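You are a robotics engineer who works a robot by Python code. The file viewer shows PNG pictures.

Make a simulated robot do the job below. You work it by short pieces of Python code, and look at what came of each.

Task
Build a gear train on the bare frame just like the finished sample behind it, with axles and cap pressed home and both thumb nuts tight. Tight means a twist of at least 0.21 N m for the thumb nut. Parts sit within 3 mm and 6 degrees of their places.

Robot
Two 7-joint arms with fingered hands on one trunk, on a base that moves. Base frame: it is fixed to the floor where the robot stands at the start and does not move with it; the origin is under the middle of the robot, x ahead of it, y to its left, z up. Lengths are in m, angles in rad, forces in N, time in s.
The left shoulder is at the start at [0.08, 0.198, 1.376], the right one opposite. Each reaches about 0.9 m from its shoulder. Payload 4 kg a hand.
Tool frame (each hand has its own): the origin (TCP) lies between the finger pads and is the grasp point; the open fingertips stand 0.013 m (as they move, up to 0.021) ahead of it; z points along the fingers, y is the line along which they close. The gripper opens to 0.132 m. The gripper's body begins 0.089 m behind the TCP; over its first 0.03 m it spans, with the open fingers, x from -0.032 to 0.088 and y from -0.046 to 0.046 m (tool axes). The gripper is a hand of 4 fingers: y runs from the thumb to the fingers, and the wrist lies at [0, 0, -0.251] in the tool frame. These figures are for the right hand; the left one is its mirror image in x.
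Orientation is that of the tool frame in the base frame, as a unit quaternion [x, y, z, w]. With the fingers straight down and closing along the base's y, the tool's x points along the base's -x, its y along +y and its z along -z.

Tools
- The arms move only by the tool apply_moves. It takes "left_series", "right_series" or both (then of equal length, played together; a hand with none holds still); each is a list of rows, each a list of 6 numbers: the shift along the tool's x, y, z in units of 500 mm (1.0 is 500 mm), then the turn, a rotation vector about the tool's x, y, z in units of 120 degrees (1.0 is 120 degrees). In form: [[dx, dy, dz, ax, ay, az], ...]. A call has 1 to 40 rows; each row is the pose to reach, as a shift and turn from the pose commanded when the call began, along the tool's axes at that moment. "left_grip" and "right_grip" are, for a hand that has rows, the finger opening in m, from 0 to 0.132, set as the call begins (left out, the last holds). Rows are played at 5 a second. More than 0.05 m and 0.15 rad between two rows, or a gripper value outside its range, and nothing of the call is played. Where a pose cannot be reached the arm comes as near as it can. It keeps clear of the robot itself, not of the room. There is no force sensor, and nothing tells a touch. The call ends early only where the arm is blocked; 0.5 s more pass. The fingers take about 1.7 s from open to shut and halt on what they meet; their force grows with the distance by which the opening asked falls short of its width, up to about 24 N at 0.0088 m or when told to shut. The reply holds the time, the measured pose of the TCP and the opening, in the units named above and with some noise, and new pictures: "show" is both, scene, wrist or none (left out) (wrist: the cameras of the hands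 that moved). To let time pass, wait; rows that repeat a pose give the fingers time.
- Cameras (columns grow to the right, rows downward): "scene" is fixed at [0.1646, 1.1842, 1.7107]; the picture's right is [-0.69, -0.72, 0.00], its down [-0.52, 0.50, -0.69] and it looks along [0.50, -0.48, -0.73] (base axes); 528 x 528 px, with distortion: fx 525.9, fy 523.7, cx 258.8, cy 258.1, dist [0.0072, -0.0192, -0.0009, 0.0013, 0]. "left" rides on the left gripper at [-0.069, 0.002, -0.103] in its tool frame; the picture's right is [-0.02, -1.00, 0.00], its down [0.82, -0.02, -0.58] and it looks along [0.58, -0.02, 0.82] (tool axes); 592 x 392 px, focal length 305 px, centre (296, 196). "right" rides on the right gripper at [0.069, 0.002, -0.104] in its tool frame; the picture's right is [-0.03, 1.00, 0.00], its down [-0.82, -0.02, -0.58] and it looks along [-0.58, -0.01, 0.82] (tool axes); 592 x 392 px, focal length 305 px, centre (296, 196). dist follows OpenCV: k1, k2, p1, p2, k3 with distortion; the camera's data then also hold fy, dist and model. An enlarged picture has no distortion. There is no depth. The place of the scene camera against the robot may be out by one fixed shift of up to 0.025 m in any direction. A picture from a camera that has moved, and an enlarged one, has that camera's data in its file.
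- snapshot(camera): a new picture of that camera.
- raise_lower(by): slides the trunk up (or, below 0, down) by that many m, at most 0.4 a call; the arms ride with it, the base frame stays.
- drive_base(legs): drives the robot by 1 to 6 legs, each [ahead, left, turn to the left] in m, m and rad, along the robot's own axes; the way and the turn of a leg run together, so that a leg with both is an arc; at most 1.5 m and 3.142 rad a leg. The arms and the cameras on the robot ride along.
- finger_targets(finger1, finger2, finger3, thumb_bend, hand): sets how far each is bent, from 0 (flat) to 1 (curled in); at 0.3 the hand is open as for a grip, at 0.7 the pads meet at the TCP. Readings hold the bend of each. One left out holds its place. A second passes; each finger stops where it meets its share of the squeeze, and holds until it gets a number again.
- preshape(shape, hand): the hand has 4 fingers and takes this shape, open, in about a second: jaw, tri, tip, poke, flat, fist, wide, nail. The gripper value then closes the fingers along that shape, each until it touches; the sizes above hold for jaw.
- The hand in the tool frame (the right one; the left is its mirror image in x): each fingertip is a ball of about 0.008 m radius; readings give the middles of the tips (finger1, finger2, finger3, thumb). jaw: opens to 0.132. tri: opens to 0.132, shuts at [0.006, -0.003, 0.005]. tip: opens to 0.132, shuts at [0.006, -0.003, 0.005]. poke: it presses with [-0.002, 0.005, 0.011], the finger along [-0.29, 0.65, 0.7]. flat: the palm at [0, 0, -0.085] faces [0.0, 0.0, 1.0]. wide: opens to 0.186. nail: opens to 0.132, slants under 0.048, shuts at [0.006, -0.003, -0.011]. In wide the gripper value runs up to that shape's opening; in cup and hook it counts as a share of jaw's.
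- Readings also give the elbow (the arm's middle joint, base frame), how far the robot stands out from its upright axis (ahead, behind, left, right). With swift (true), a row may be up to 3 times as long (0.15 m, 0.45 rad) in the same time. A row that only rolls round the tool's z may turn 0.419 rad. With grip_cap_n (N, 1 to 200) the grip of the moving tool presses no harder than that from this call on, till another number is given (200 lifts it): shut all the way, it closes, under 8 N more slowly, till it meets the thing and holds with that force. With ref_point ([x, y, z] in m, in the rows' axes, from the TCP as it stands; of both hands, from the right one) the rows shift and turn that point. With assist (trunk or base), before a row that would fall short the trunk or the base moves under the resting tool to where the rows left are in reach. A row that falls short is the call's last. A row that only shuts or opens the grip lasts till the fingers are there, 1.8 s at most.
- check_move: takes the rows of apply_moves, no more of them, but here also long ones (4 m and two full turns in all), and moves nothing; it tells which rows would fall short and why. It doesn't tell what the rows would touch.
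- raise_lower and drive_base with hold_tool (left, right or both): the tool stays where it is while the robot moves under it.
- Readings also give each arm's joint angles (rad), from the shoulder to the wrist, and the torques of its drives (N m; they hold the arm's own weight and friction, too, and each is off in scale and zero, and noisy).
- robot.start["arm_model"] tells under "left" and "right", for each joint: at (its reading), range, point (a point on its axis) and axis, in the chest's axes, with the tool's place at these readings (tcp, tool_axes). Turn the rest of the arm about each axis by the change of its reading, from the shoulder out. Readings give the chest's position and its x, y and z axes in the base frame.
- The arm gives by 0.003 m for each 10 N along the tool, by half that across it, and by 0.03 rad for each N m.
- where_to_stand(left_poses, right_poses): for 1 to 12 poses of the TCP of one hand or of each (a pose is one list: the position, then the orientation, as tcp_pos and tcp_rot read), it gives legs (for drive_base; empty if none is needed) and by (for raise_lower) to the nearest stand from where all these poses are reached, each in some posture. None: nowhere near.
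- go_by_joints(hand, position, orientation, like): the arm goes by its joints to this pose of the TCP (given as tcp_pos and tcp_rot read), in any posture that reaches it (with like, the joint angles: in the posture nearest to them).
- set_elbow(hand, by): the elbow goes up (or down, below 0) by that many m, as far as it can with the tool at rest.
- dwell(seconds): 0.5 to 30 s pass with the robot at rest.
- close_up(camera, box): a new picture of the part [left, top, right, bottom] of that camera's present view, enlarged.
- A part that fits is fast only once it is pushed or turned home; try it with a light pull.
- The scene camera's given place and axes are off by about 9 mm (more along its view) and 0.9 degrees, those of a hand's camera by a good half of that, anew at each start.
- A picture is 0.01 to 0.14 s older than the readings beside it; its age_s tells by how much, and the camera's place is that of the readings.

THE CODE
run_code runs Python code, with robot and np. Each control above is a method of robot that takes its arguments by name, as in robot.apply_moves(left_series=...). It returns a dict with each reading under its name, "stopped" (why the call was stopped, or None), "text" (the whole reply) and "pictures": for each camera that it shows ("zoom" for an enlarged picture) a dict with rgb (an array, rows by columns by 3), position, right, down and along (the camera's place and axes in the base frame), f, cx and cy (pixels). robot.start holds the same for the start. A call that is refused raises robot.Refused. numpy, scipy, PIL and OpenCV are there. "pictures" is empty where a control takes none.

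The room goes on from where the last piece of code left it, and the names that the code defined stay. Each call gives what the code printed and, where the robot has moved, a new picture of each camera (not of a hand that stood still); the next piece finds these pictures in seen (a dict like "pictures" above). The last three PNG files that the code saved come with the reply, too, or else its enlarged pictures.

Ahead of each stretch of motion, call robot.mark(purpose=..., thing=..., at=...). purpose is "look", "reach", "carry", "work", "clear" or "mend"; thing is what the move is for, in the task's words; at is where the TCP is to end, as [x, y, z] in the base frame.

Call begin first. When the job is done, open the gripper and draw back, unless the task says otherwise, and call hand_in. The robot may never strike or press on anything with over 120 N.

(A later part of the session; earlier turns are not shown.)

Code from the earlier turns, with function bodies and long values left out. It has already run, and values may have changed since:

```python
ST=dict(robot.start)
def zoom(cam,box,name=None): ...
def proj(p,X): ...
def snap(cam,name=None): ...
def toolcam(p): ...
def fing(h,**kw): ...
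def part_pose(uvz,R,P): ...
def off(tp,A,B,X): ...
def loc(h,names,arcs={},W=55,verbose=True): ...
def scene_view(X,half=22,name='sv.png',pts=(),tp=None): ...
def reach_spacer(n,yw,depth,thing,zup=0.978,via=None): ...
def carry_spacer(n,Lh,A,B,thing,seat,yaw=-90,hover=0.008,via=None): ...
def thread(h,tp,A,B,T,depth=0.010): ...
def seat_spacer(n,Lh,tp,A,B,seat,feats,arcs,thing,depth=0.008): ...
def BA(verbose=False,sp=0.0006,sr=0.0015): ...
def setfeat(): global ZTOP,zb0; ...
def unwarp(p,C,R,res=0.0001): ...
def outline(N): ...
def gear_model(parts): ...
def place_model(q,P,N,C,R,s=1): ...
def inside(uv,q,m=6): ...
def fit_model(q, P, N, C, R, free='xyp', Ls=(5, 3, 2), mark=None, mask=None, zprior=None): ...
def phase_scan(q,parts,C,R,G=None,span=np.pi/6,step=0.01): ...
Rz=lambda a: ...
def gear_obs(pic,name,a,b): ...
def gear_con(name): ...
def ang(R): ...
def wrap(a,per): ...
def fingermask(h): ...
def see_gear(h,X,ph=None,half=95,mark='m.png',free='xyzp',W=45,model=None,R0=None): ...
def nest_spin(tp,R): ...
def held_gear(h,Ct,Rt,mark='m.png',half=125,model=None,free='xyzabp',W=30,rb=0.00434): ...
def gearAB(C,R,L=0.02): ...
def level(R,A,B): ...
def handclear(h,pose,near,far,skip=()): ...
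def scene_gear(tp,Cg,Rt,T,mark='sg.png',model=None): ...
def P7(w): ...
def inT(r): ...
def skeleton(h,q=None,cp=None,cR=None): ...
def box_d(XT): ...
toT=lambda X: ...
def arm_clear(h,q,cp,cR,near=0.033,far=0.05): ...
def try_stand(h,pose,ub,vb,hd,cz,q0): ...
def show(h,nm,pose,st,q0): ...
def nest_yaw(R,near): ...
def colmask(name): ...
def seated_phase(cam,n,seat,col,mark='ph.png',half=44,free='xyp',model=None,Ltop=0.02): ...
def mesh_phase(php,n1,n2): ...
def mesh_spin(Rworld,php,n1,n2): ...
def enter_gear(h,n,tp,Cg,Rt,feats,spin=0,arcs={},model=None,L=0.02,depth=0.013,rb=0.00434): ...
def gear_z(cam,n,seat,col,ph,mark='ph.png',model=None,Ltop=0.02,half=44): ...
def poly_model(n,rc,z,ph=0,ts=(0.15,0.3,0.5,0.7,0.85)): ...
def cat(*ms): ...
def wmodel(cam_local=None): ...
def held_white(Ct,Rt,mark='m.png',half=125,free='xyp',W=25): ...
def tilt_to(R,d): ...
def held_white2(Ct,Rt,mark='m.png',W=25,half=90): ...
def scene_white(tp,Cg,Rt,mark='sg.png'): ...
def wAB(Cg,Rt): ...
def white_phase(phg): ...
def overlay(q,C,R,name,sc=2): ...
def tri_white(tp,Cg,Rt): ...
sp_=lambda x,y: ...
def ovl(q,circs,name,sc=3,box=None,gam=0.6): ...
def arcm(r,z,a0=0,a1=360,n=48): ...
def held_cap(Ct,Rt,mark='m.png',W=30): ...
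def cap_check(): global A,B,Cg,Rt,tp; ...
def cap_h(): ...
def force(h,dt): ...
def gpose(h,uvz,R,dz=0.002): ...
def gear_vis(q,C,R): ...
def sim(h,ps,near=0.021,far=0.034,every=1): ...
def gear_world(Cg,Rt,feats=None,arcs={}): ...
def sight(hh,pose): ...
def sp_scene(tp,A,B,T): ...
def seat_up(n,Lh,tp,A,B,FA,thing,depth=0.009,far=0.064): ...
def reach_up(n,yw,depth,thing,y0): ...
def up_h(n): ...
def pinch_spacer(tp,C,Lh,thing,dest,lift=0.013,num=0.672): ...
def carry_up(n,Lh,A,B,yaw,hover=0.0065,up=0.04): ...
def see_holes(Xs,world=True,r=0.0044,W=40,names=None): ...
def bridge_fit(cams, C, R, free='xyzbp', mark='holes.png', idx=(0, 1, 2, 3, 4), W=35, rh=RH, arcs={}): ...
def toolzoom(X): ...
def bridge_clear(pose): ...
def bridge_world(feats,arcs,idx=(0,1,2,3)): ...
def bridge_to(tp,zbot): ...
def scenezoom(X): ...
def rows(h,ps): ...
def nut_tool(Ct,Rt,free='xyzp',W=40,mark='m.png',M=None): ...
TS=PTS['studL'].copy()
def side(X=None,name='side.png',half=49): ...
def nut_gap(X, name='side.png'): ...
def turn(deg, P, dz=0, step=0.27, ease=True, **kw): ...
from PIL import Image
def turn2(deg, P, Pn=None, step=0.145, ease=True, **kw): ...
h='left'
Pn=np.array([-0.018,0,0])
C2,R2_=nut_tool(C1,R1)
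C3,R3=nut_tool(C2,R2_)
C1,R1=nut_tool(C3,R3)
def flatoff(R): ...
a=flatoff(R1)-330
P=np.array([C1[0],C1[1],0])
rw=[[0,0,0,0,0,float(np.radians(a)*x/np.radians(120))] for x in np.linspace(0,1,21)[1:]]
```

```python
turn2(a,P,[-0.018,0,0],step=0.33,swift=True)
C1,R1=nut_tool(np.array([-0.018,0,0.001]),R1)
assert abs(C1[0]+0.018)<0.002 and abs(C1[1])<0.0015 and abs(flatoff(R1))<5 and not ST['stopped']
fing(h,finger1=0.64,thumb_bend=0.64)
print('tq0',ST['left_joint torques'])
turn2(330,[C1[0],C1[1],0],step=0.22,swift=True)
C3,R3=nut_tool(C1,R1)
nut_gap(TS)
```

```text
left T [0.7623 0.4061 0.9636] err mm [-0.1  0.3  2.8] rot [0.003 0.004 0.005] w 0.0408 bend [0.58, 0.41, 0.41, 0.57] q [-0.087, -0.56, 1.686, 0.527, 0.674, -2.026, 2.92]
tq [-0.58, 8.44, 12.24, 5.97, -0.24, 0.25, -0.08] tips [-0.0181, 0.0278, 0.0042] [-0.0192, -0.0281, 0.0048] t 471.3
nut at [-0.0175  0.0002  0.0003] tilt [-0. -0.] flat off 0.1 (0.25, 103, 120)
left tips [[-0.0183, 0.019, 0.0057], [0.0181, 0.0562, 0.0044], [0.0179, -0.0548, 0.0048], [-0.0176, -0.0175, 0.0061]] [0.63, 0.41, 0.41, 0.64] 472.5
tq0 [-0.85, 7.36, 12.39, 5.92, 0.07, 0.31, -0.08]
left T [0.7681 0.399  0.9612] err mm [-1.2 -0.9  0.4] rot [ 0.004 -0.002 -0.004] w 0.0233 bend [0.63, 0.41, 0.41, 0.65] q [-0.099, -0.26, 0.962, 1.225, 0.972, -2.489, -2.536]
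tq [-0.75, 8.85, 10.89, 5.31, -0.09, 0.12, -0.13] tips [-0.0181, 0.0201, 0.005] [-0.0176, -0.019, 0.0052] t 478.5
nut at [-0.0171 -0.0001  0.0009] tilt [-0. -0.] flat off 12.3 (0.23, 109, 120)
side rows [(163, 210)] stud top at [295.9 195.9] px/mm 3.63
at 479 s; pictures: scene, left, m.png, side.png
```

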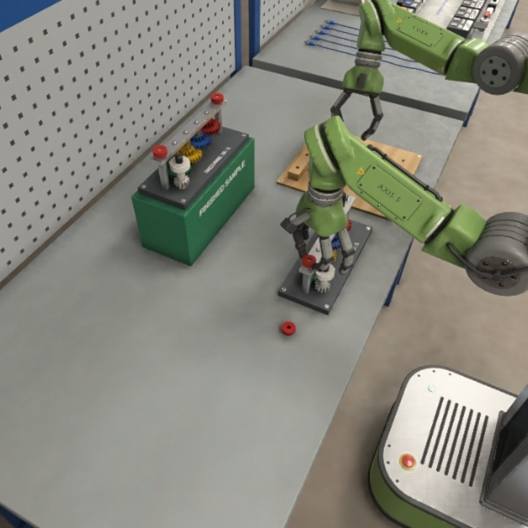

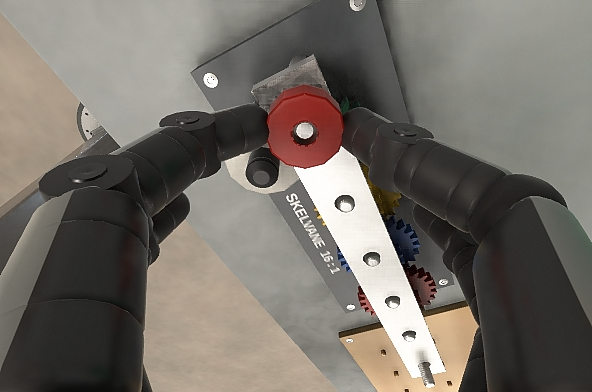

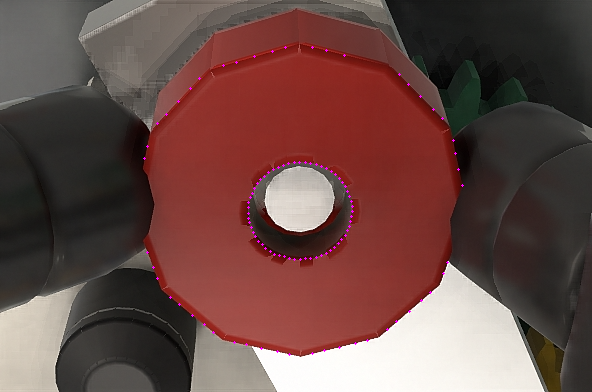

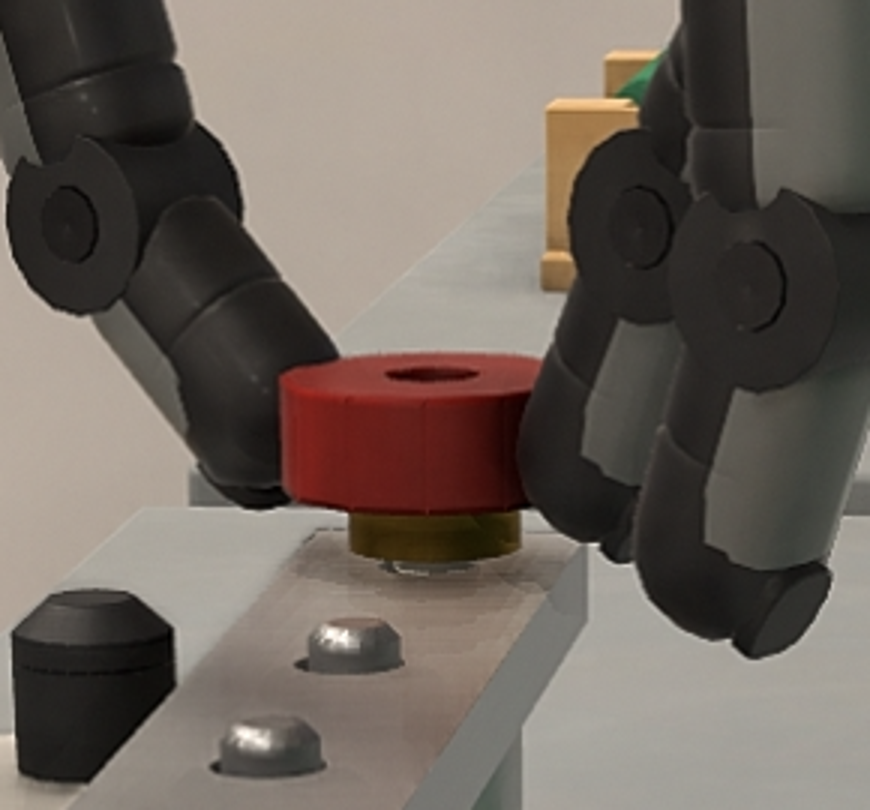

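```python
def stroke(back,fwd,zt=0.001,sq=0.64,X=TS,step=0.22,dz=0):
    global C1,R1,C3,R3
    fing(h,finger1=0.585,thumb_bend=0.585)
    C1,R1=nut_tool(C3,R3)
    a=flatoff(R1)-back
    turn2(a,[C1[0],C1[1],0],[-0.018,0,-dz],step=0.33,swift=True)
    assert not ST['stopped']
    C1,R1=nut_tool(np.array([-0.018,0,zt]),R1)
    assert abs(C1[0]+0.018)<0.002 and abs(C1[1])<0.0015 and abs(flatoff(R1))<5
    fing(h,finger1=sq,thumb_bend=sq)
    print('tq0',ST['left_joint torques'])
    if fwd:
        turn2(fwd,[C1[0],C1[1],0],step=step,swift=True)
        C3,R3=nut_tool(C1,R1)
        nut_gap(X)
stroke(330,330)
```

```text
left tips [[-0.0178, 0.0283, 0.005], [0.0181, 0.0562, 0.0044], [0.0179, -0.0548, 0.0048], [-0.0185, -0.0275, 0.005]] [0.58, 0.41, 0.41, 0.58] 479.7
nut at [-0.0173 -0.0002  0.0007] tilt [-0. -0.] flat off 12.5 (0.25, 114, 120)
left T [0.7617 0.41   0.9612] err mm [1.3 1.3 0.4] rot [-0.001  0.004 -0.001] w 0.041 bend [0.58, 0.41, 0.41, 0.58] q [-0.077, -0.571, 1.684, 0.538, 0.679, -2.032, 2.691]
tq [-0.36, 7.8, 13.31, 6.52, -0.1, 0.08, -0.12] tips [-0.0178, 0.0283, 0.005] [-0.0175, -0.0279, 0.0066] t 483.7
nut at [-0.0174  0.0003  0.0011] tilt [-0. -0.] flat off 0.2 (0.25, 106, 120)
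left tips [[-0.0184, 0.0191, 0.0052], [0.0181, 0.0562, 0.0044], [0.0179, -0.0548, 0.0048], [-0.0194, -0.0193, 0.0053]] [0.63, 0.41, 0.41, 0.63] 484.9
tq0 [-0.76, 8.96, 13.33, 6.1, 0.1, 0.74, -0.07]
left T [0.7649 0.4036 0.9611] err mm [-1.   2.   0.3] rot [ 0.003  0.002 -0.002] w 0.0245 bend [0.62, 0.41, 0.41, 0.64] q [-0.098, -0.265, 0.956, 1.241, 0.986, -2.508, -2.738]
tq [-1.07, 8.43, 10.61, 5.39, 0.08, 0.26, -0.08] tips [-0.0185, 0.0194, 0.0064] [-0.0191, -0.0199, 0.006] t 491.0
nut at [-0.0176  0.      0.0021] tilt [-0. -0.] flat off -5.0 (0.24, 107, 120)
side rows [(159, 206)] stud top at [296.1 195.8] px/mm 3.63
at 491 s; pictures: scene, left, m.png, side.png
```

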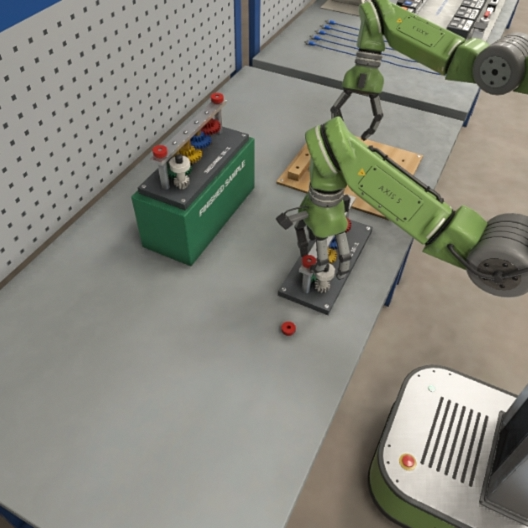

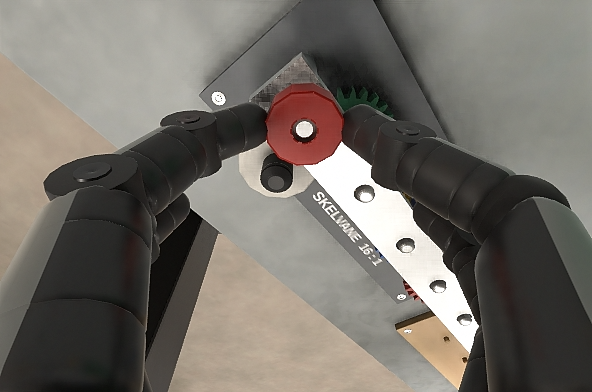

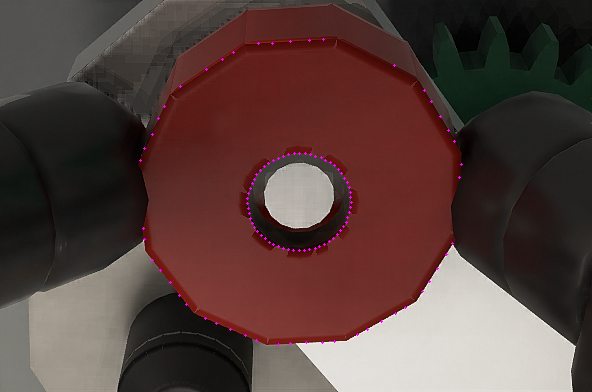

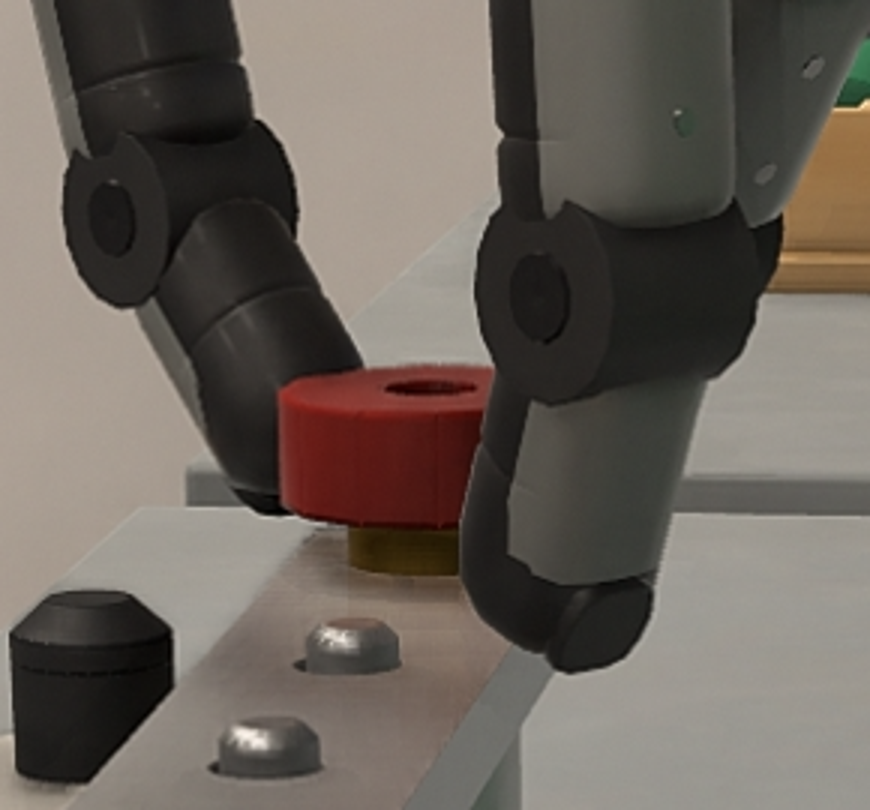

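```python
stroke(300,0,zt=0.002,sq=0.655)
C2,R2_=nut_tool(C1,R1)
PA=np.array([C1[0],C1[1],0])
turn2(110,PA,step=0.2,swift=True)
C3,R3=nut_tool(C2,R2_);nut_gap(TS)
```

```text
left tips [[-0.0179, 0.0281, 0.0053], [0.0181, 0.0562, 0.0044], [0.0179, -0.0548, 0.0048], [-0.0193, -0.0291, 0.006]] [0.58, 0.41, 0.41, 0.57] 491.9
nut at [-0.0175 -0.0005  0.002 ] tilt [-0. -0.] flat off -4.7 (0.23, 111, 120)
left T [0.7597 0.4165 0.9629] err mm [0.5 0.3 2.1] rot [0.004 0.003 0.005] w 0.0414 bend [0.58, 0.41, 0.41, 0.58] q [-0.061, -0.581, 1.684, 0.55, 0.675, -2.032, 2.238]
tq [0.0, 7.9, 12.48, 6.07, -0.09, 0.27, -0.07] tips [-0.0179, 0.0281, 0.0053] [-0.0188, -0.0279, 0.0051] t 496.0
nut at [-0.0167  0.0008  0.0022] tilt [-0. -0.] flat off -0.1 (0.25, 111, 120)
left tips [[-0.0185, 0.0225, 0.0074], [0.0181, 0.0562, 0.0044], [0.0179, -0.0548, 0.0048], [-0.018, -0.0174, 0.0061]] [0.61, 0.41, 0.41, 0.65] 497.2
tq0 [-0.2, 7.5, 11.84, 5.5, -0.91, -0.25, 0.01]
nut at [-0.0163  0.0019  0.0028] tilt [-0. -0.] flat off -0.5 (0.26, 100, 120)
left T [0.7797 0.4334 0.9613] err mm [-2.3  2.   0.5] rot [ 0.     0.003 -0.008] w 0.0229 bend [0.61, 0.41, 0.41, 0.65] q [-0.017, -0.398, 1.419, 0.723, 0.759, -2.175, 0.344]
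tq [-0.56, 10.63, 13.88, 7.04, 0.34, 0.9, -0.05] tips [-0.0185, 0.0225, 0.0074] [-0.0168, -0.0165, 0.0057] t 499.7
nut at [-0.0153  0.0027  0.0019] tilt [-0. -0.] flat off -10.7 (0.27, 105, 120)
side rows [(157, 204)] stud top at [295.9 196.1] px/mm 3.63
at 500 s; pictures: scene, left, m.png, side.png
```

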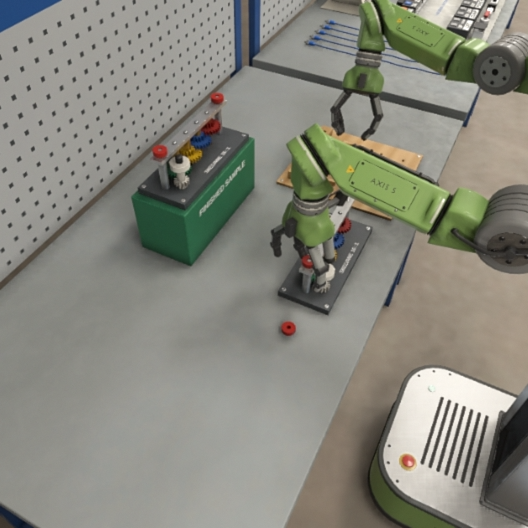

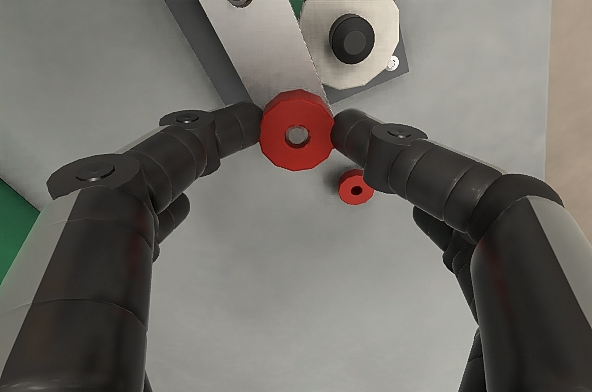

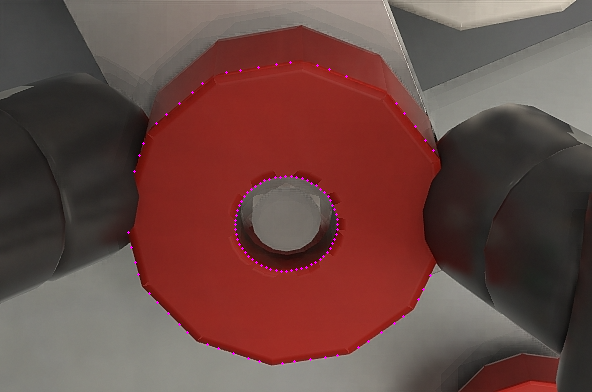

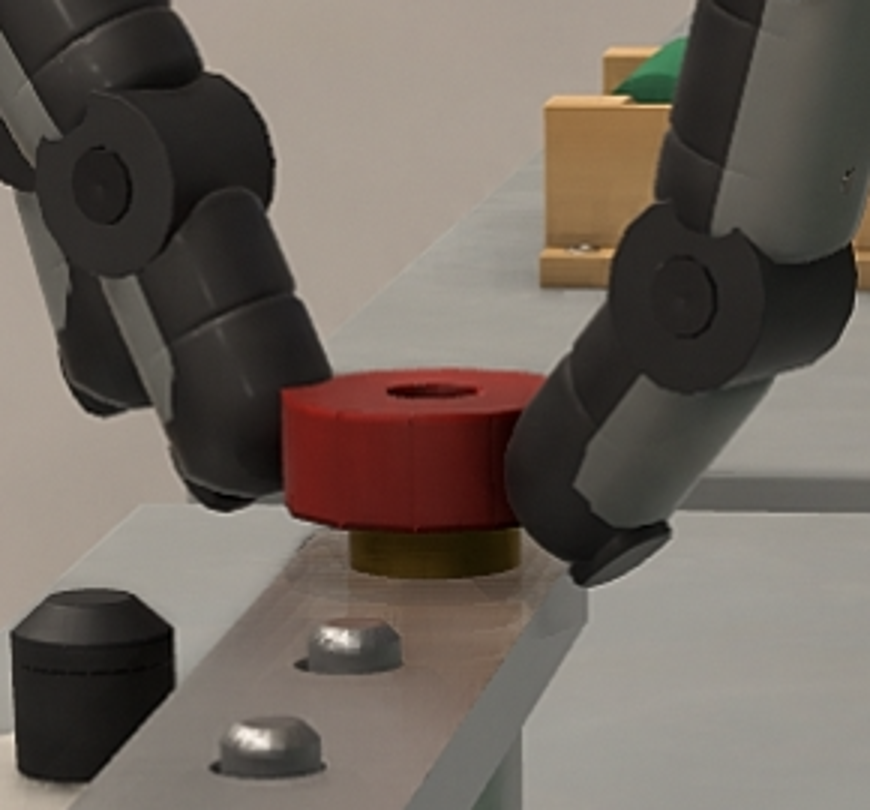

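```python
def tq(n=6):
    # torque readings from still pictures (no motion)
    T=[]
    for i in range(n):
        r=robot.snapshot(camera='left')
        if 'left_joint torques' in r:T.append(r['left_joint torques'])
    return np.round(np.mean(T,0),3) if T else None
print(tq())
turn2(45,PA,step=0.14)
C3,R3=nut_tool(C3,R3);nut_gap(TS);print(tq())
```

```text
None
left T [0.7913 0.4256 0.9606] err mm [ 0.1  3.  -0.2] rot [ 0.004  0.008 -0.002] w 0.0222 bend [0.61, 0.41, 0.41, 0.65] q [-0.04, -0.321, 1.306, 0.792, 0.787, -2.229, -0.384]
tq [-1.35, 9.83, 13.04, 6.41, 0.78, 0.94, -0.04] tips [-0.0185, 0.0225, 0.0074] [-0.0168, -0.0165, 0.0057] t 501.5
nut at [-0.0148  0.0025  0.0018] tilt [-0. -0.] flat off -13.6 (0.25, 105, 120)
side rows [(159, 206)] stud top at [296.1 196.2] px/mm 3.63
None
at 501 s; pictures: scene, left, m.png, side.png
```

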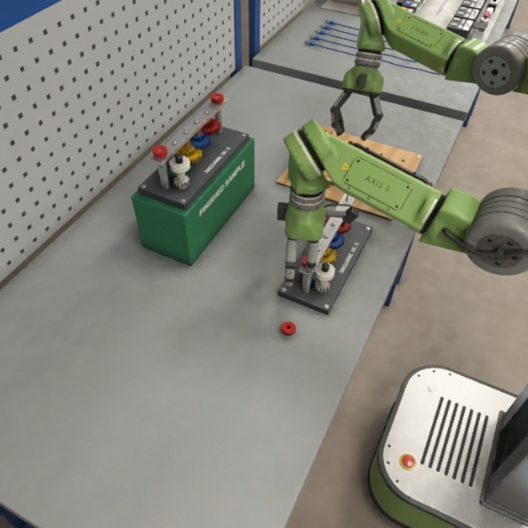

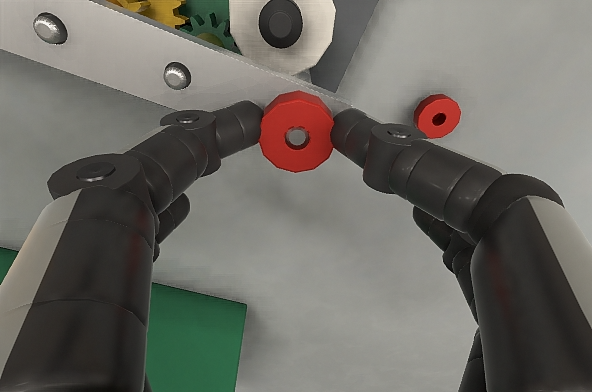

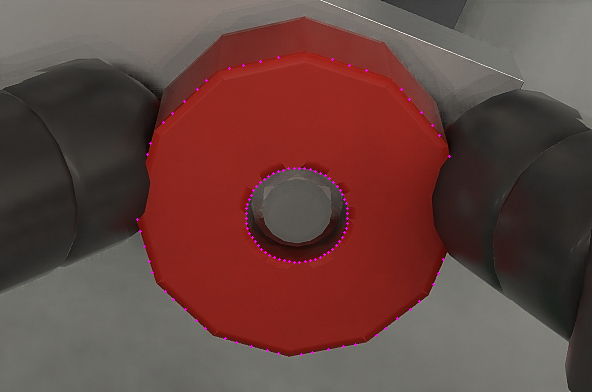

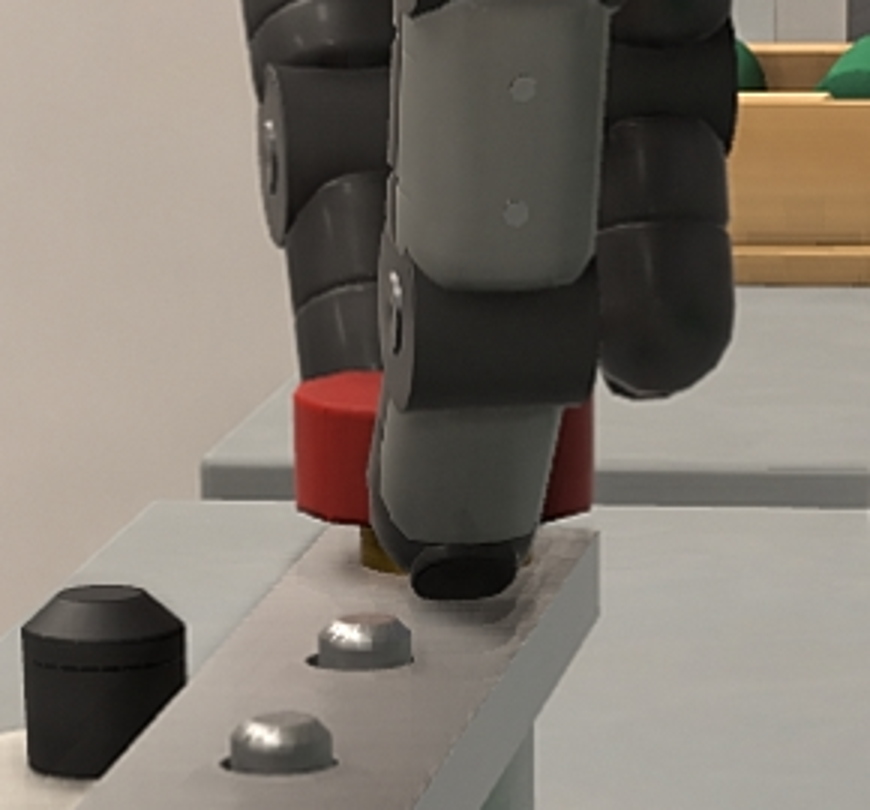

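```python
turn2(45,PA,step=0.14)
C3,R3=nut_tool(C3,R3);nut_gap(TS)
```

```text
left T [0.7919 0.413  0.96  ] err mm [ 0.4  3.2 -0.8] rot [ 0.004  0.004 -0.001] w 0.022 bend [0.61, 0.41, 0.41, 0.65] q [-0.07, -0.284, 1.21, 0.892, 0.826, -2.286, -1.098]
tq [-3.09, 9.6, 12.15, 5.82, 1.09, 0.71, -0.06] tips [-0.0178, 0.0214, 0.0071] [-0.0168, -0.0165, 0.0057] t 503.1
nut at [-0.0145  0.002   0.0019] tilt [-0. -0.] flat off 12.6 (0.23, 99, 120)
side rows [(160, 206)] stud top at [295.8 195.9] px/mm 3.63
at 503 s; pictures: scene, left, m.png, side.png
```

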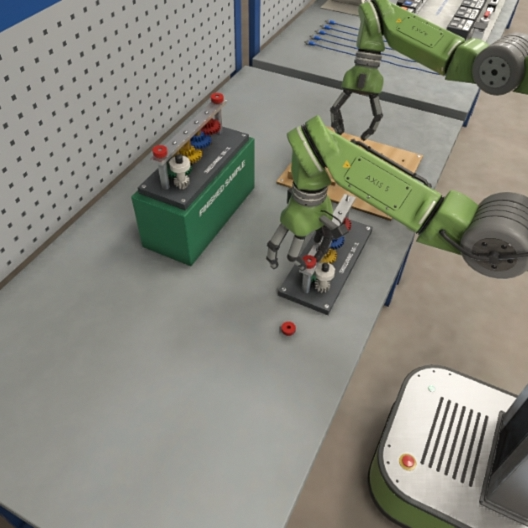

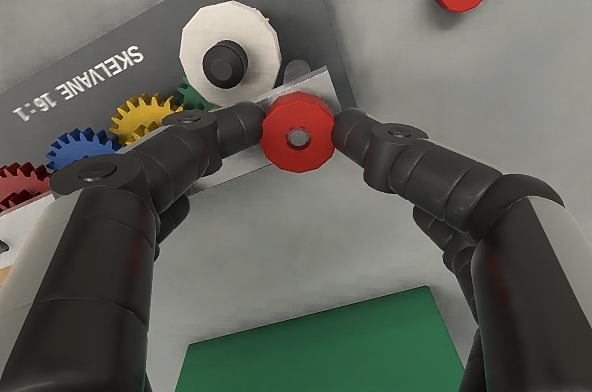

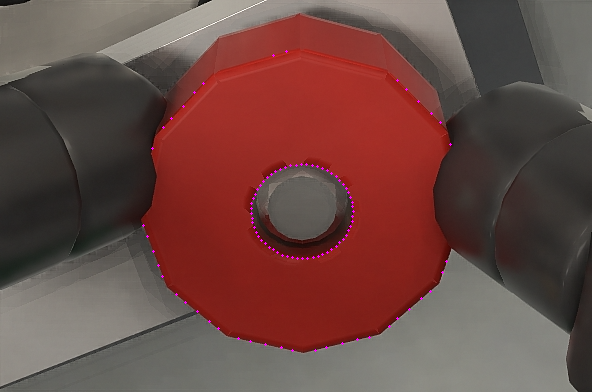

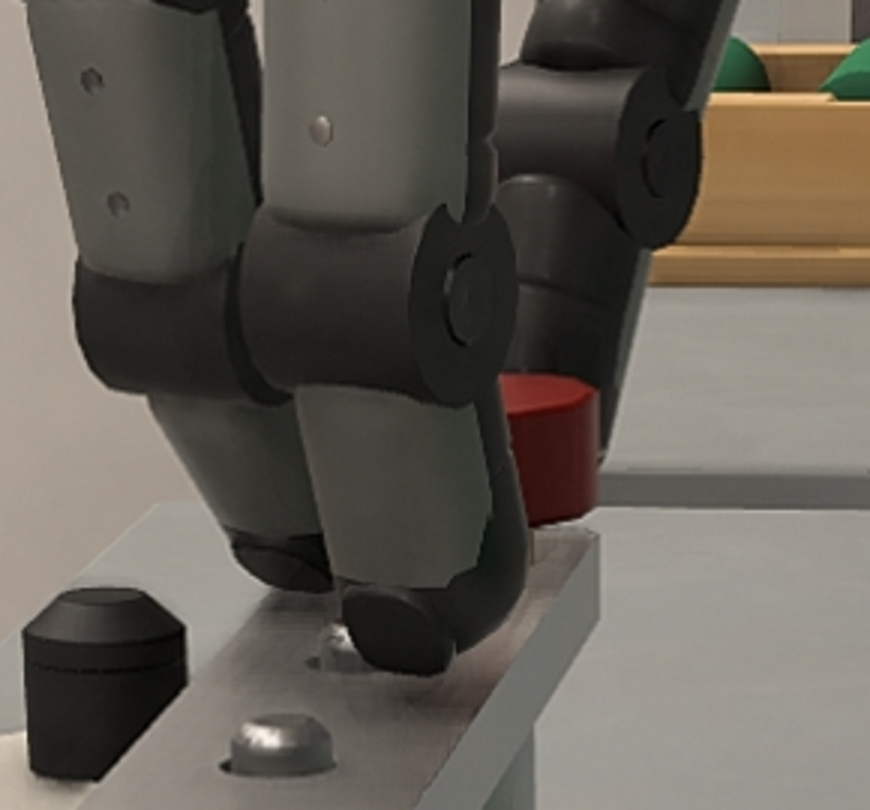

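```python
PB=np.array([-0.0167,0.0022,0])
turn2(20,PA,PB,step=0.14,ease=False);PA=PB
C3,R3=nut_tool(C3,R3);nut_gap(TS)
```

```text
left T [0.7903 0.4084 0.9615] err mm [0.8 2.6 0.7] rot [ 0.004 -0.001  0.001] w 0.022 bend [0.61, 0.41, 0.41, 0.65] q [-0.08, -0.278, 1.169, 0.944, 0.845, -2.314, -1.417]
tq [-1.28, 10.21, 12.34, 6.04, 0.67, 0.36, -0.06] tips [-0.0178, 0.0214, 0.0071] [-0.0168, -0.0165, 0.0057] t 504.1
nut at [-0.0144  0.0022  0.0023] tilt [-0. -0.] flat off 9.8 (0.2, 104, 120)
side rows [(158, 206), (199, 203)] stud top at [295.7 195.9] px/mm 3.63
at 504 s; pictures: scene, left, m.png, side.png
```

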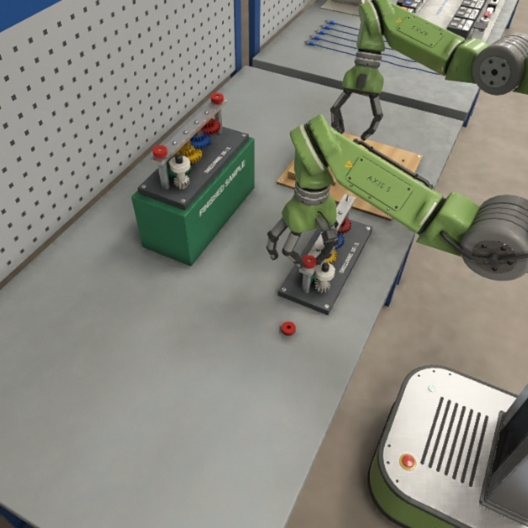

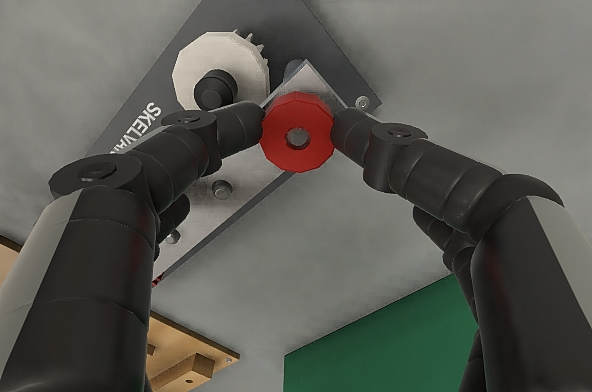

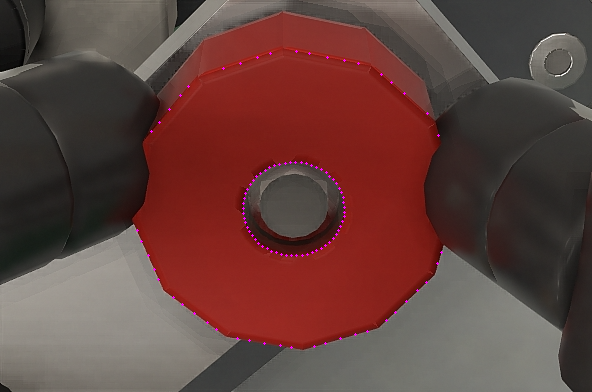

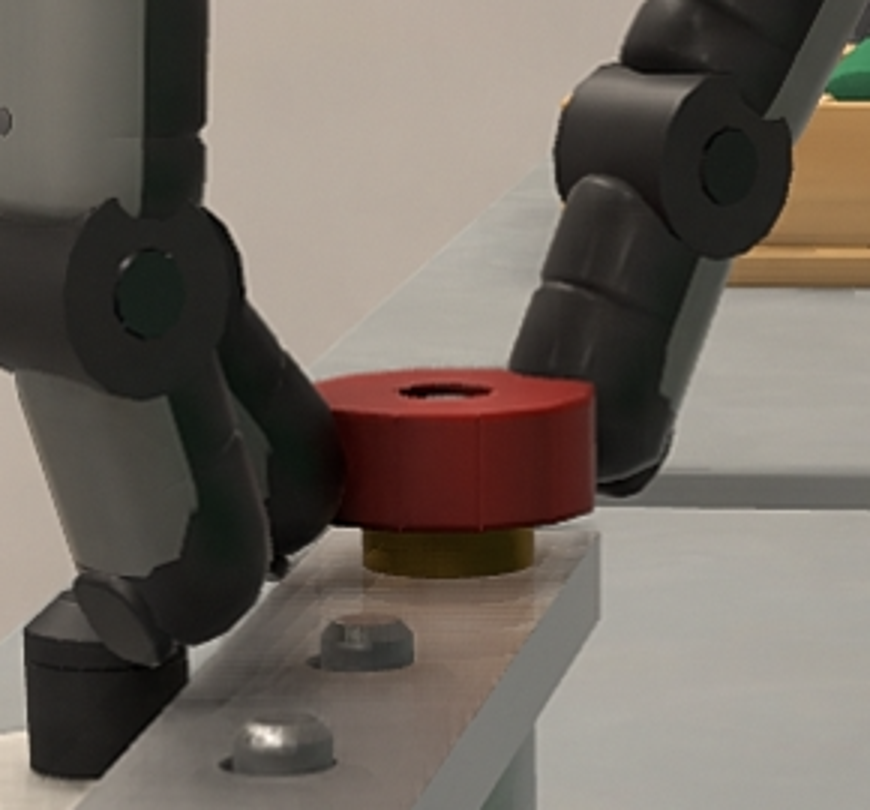

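```python
PB=np.array([-0.0172,0.0026,0])
turn2(42,PA,PB,step=0.14);PA=PB
C3,R3=nut_tool(C3,R3);nut_gap(TS)
```

```text
left T [0.7806 0.4013 0.9613] err mm [0.9 2.4 0.5] rot [0.001 0.002 0.005] w 0.0238 bend [0.61, 0.41, 0.41, 0.65] q [-0.098, -0.279, 1.091, 1.061, 0.901, -2.391, -2.075]
tq [-0.72, 9.64, 12.35, 6.4, -0.13, 0.17, -0.18] tips [-0.018, 0.0223, 0.0065] [-0.0188, -0.0166, 0.0046] t 505.9
nut at [-0.0154  0.0016  0.0028] tilt [-0. -0.] flat off -4.2 (0.25, 104, 120)
side rows [(159, 206), (160, 204)] stud top at [296.1 196.2] px/mm 3.63
at 506 s; pictures: scene, left, m.png, side.png
```

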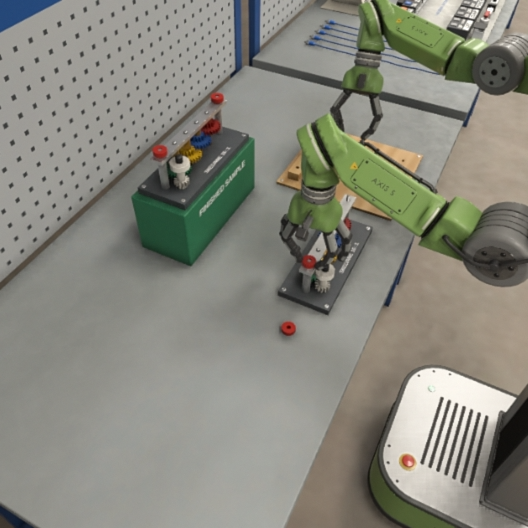

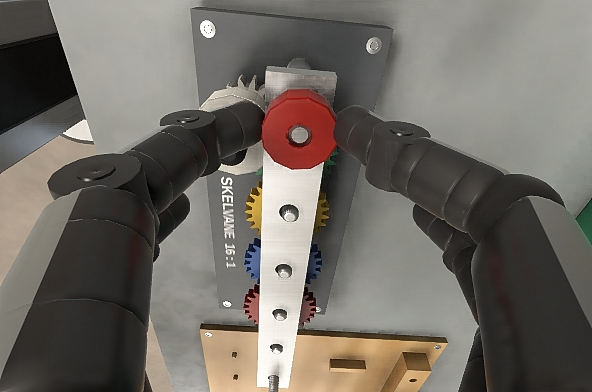

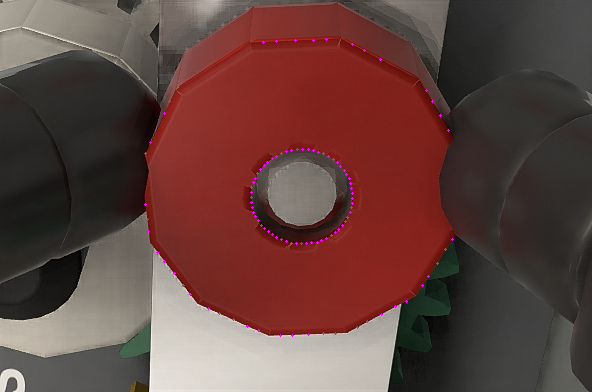

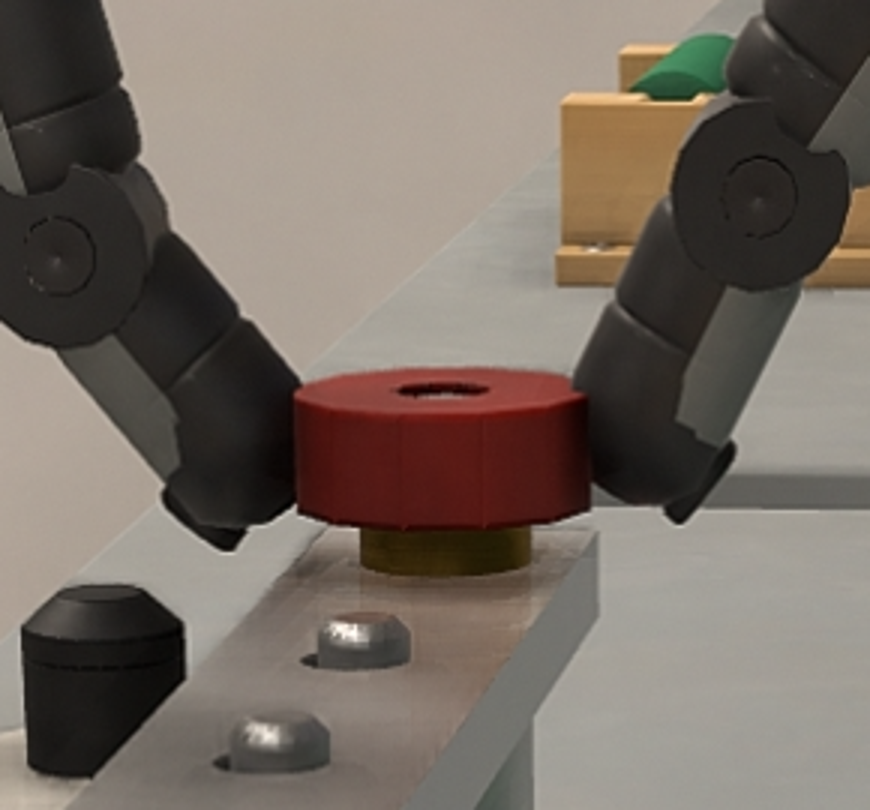

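```python
import os,glob
fs=sorted(glob.glob('/workdir/runs/start0/**/*',recursive=True),key=os.path.getmtime)
print(len(fs));print(fs[-25:]);print(os.getcwd())
q0=toolcam(snap(h));c=proj(q0,C3)[0];z=zoom(h,[c[0]-49,c[1]-49*392/592,c[0]+49,c[1]+49*392/592])
im=z['rgb'][60:330,160:430].astype(float);im=np.clip((im[...,0]-60)*2.5,0,255).astype(np.uint8)
Image.fromarray(im).resize((810,810),Image.BICUBIC).save('bore.png')
```

```text
3699
['/workdir/runs/start0/knobsg.png', '/workdir/runs/start0/teethsg.png', '/workdir/runs/start0/cap2.png', '/workdir/runs/start0/m2.png', '/workdir/runs/start0/b.png', '/workdir/runs/start0/caps.png', '/workdir/runs/start0/o1.png', '/workdir/runs/start0/sg.png', '/workdir/runs/start0/ph.png', '/workdir/runs/start0/board.png', '/workdir/runs/start0/br.png', '/workdir/runs/start0/up.png', '/workdir/runs/start0/holes.png', '/workdir/runs/start0/nuts.png', '/workdir/runs/start0/nut2.png', '/workdir/runs/start0/sv.png', '/workdir/runs/start0/loc.png', '/workdir/runs/start0/cap.png', '/workdir/runs/start0/l.png', '/workdir/runs/start0/r.png', '/workdir/runs/start0/s.png', '/workdir/runs/start0/side0.png', '/workdir/runs/start0/m.png', '/workdir/runs/start0/side.png', '/workdir/runs/start0/pics']
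/workdir/runs/start0
at 506 s; pictures: bore.png
```

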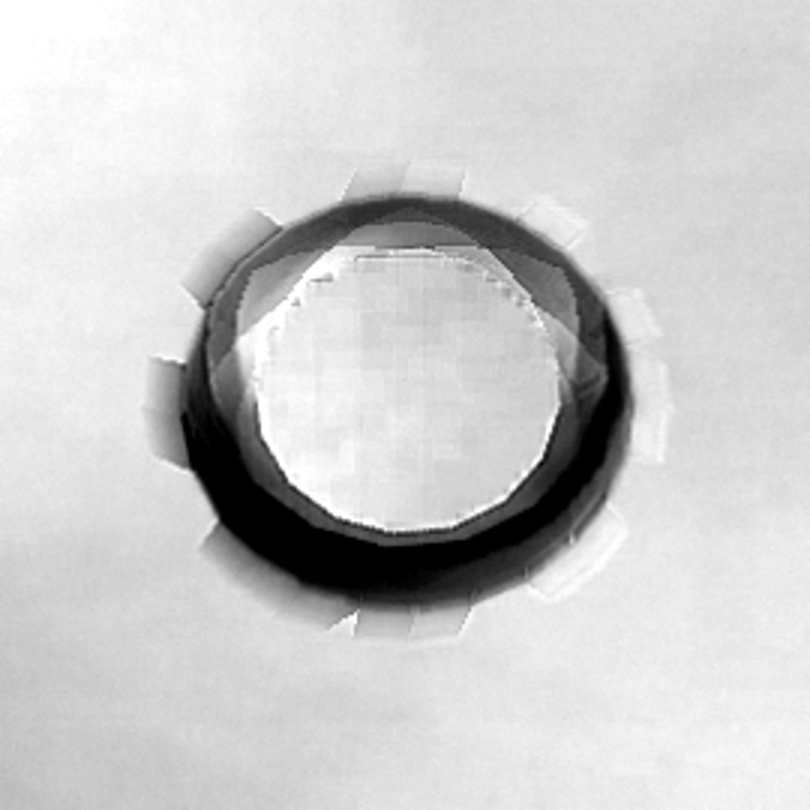

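```python
ps=sorted(glob.glob('/workdir/runs/start0/pics/*'),key=os.path.getmtime)
print([os.path.basename(p) for p in ps[-60:]])
```

```text
['757_zoom.json', '620_left.json', '000_right.json', '545_zoom.png', '194_right.png', '501_right.json', '1767_left.json', '506_zoom.json', '482_right.png', '658_right.png', '865_left.png', '372_zoom.json', '1676_right.png', '416_right.json', '1777_right.png', '1334_right.json', '126_right.png', '398_right.json', '713_left.json', '1546_scene.png', '313_right.png', '576_left.json', '1144_left.json', '530_right.png', '1604_left.json', '1700_zoom.json', '1773_scene.png', '1702_left.png', '274_left.png', '1511_right.png', '555_scene.png', '1515_scene.png', '951_scene.json', '077_left.json', '1198_right.json', '724_right.png', '505_right.json', '723_zoom.png', '738_left.png', '488_right.png', '1659_zoom.json', '1336_right.json', '1224_right.json', '131_zoom.json', '1387_right.json', '640_zoom.png', '031_zoom.png', '1607_left.json', '545_zoom.json', '085_scene.json', '1538_zoom.png', '1233_right.json', '1060_left.json', '017_right.png', '1396_zoom.png', '835_right.png', '1390_right.png', '719_right.png', '439_right.json', '793_scene.json']
at 506 s; pictures: none, as the robot has not moved
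```

```python
import json
zs=sorted(glob.glob('/workdir/runs/start0/pics/*_zoom.png'),key=lambda p:int(os.path.basename(p).split('_')[0]))[-16:]
tiles=[]
for p in zs:
    im=np.array(Image.open(p).convert('RGB'));j=json.load(open(p[:-4]+'.json'))
    print(os.path.basename(p),{k:j[k] for k in j if k in('f','position','time')})
    t=Image.fromarray(im).resize((296,196));tiles.append(np.array(t))
Image.fromarray(np.vstack([np.hstack(tiles[i:i+4]) for i in range(0,16,4)])).save('b.png')
```

```text
1725_zoom.png {'position': [0.6125, 0.6967, 1.0665], 'f': 1254.7}
1727_zoom.png {'position': [0.8533, 0.1821, 1.0427], 'f': 1843.4}
1731_zoom.png {'position': [0.6132, 0.6981, 1.0654], 'f': 1254.1}
1734_zoom.png {'position': [0.6473, 0.6627, 1.0653], 'f': 1254.7}
1737_zoom.png {'position': [0.6486, 0.662, 1.067], 'f': 1254.1}
1740_zoom.png {'position': [0.592, 0.5959, 1.065], 'f': 1254.7}
1742_zoom.png {'position': [0.8531, 0.1826, 1.0429], 'f': 1843.4}
1752_zoom.png {'position': [0.5562, 0.6156, 1.0654], 'f': 1254.7}
1754_zoom.png {'position': [0.8544, 0.1836, 1.0422], 'f': 1843.4}
1764_zoom.png {'position': [0.5447, 0.6536, 1.0645], 'f': 1254.7}
1766_zoom.png {'position': [0.8546, 0.1841, 1.0421], 'f': 1843.4}
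1770_zoom.png {'position': [0.5483, 0.6717, 1.066], 'f': 1254.7}
1772_zoom.png {'position': [0.8546, 0.1836, 1.0421], 'f': 1843.4}
1776_zoom.png {'position': [0.5768, 0.6968, 1.065], 'f': 1254.1}
1778_zoom.png {'position': [0.8548, 0.1835, 1.0419], 'f': 1843.4}
1781_zoom.png {'position': [0.5768, 0.6968, 1.065], 'f': 1843.4}
at 506 s; pictures: b.png
```

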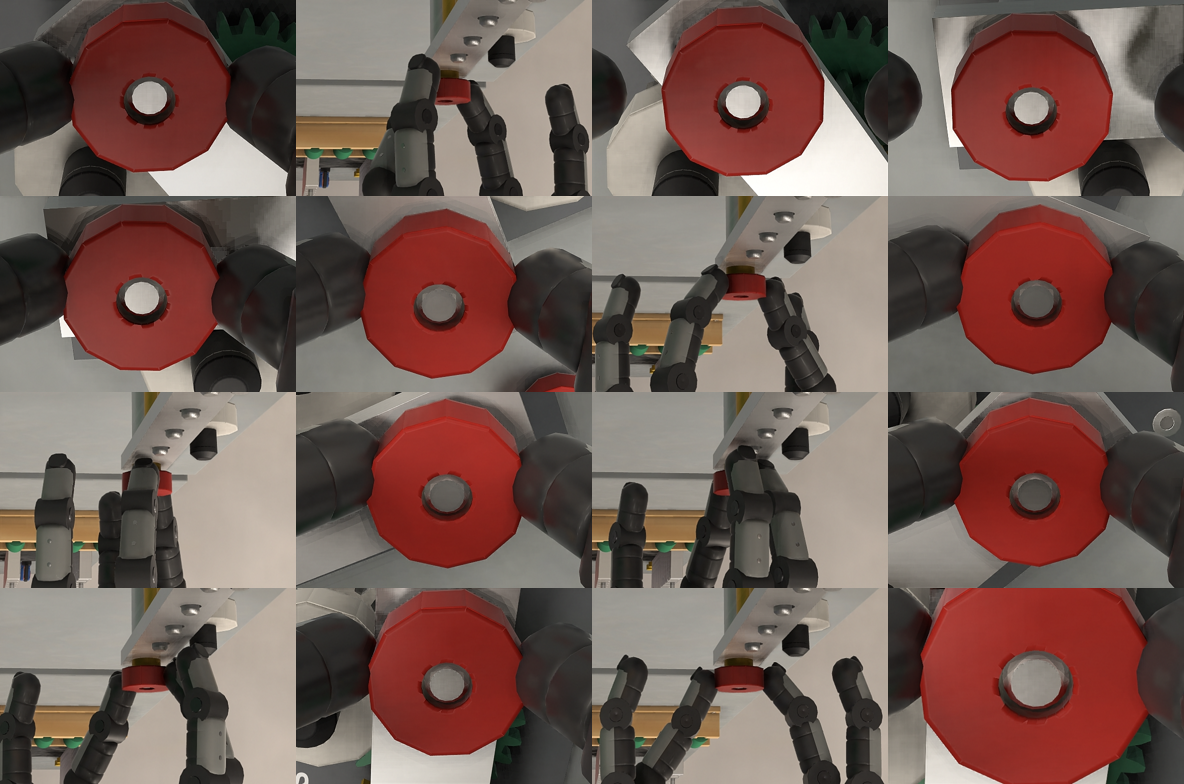

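```python
from scipy.ndimage import gaussian_filter, label, center_of_mass, binary_fill_holes
def bore_tile(im,size=400):
    f=gaussian_filter(im.astype(float),(0.6,0.6,0));red=(f[...,0]>1.6*f[...,1])&(f[...,0]>45)
    lab,n=label(red);big=lab==(np.argmax(np.bincount(lab.ravel())[1:])+1);hole=binary_fill_holes(big)&~big
    lab,n=label(hole);hole=lab==(np.argmax(np.bincount(lab.ravel())[1:])+1);cy,cx=center_of_mass(hole);r=np.sqrt(hole.sum()/np.pi)*1.6
    t=Image.fromarray(im[...,0]).crop((int(cx-r),int(cy-r),int(cx+r),int(cy+r))).resize((size,size),Image.BICUBIC);t=np.array(t).astype(float)
    m=np.median(t[:30]);return np.clip((t-m)*5+150,0,255).astype(np.uint8)
T=[bore_tile(np.array(Image.open('/workdir/runs/start0/pics/%d_zoom.png'%i).convert('RGB'))) for i in (1737,1740,1752,1764,1770,1776)]
Image.fromarray(np.vstack([np.hstack(T[:3]),np.hstack(T[3:])])).save('b.png')
```

```text
at 506 s; pictures: b.png
```

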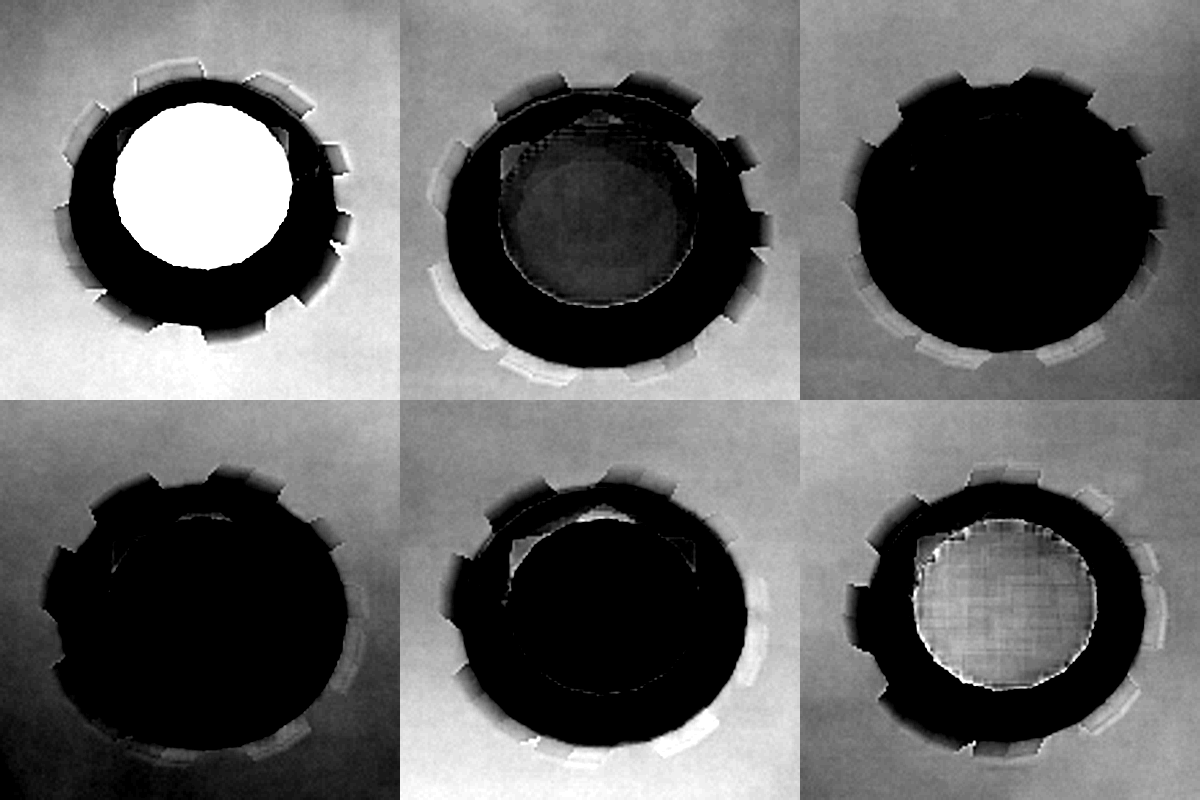

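```python
BT=[]
def track(n=3):
    global C3,R3
    C3,R3=nut_tool(C3,R3)
    q0=toolcam(snap(h));c=proj(q0,C3)[0];z=zoom(h,[c[0]-49,c[1]-49*392/592,c[0]+49,c[1]+49*392/592])
    BT.append(bore_tile(z['rgb']));Image.fromarray(np.hstack(BT[-n:])).save('b.png')
track()
turn2(25,PA,step=0.12,ease=False)
track()
```

```text
nut at [-0.0154  0.0016  0.0027] tilt [-0. -0.] flat off -4.2 (0.23, 104, 120)
left T [0.7726 0.4001 0.9611] err mm [0.5 1.2 0.3] rot [-0.001  0.001  0.004] w 0.0226 bend [0.61, 0.41, 0.41, 0.65] q [-0.099, -0.283, 1.04, 1.138, 0.939, -2.436, -2.473]
tq [-0.51, 9.43, 12.03, 5.69, -0.25, -0.17, -0.03] tips [-0.0175, 0.0207, 0.0069] [-0.0193, -0.0153, 0.004] t 507.0
nut at [-0.0173  0.0016  0.0024] tilt [-0. -0.] flat off 0.7 (0.25, 98, 120)
at 507 s; pictures: scene, left, m.png, b.png
```

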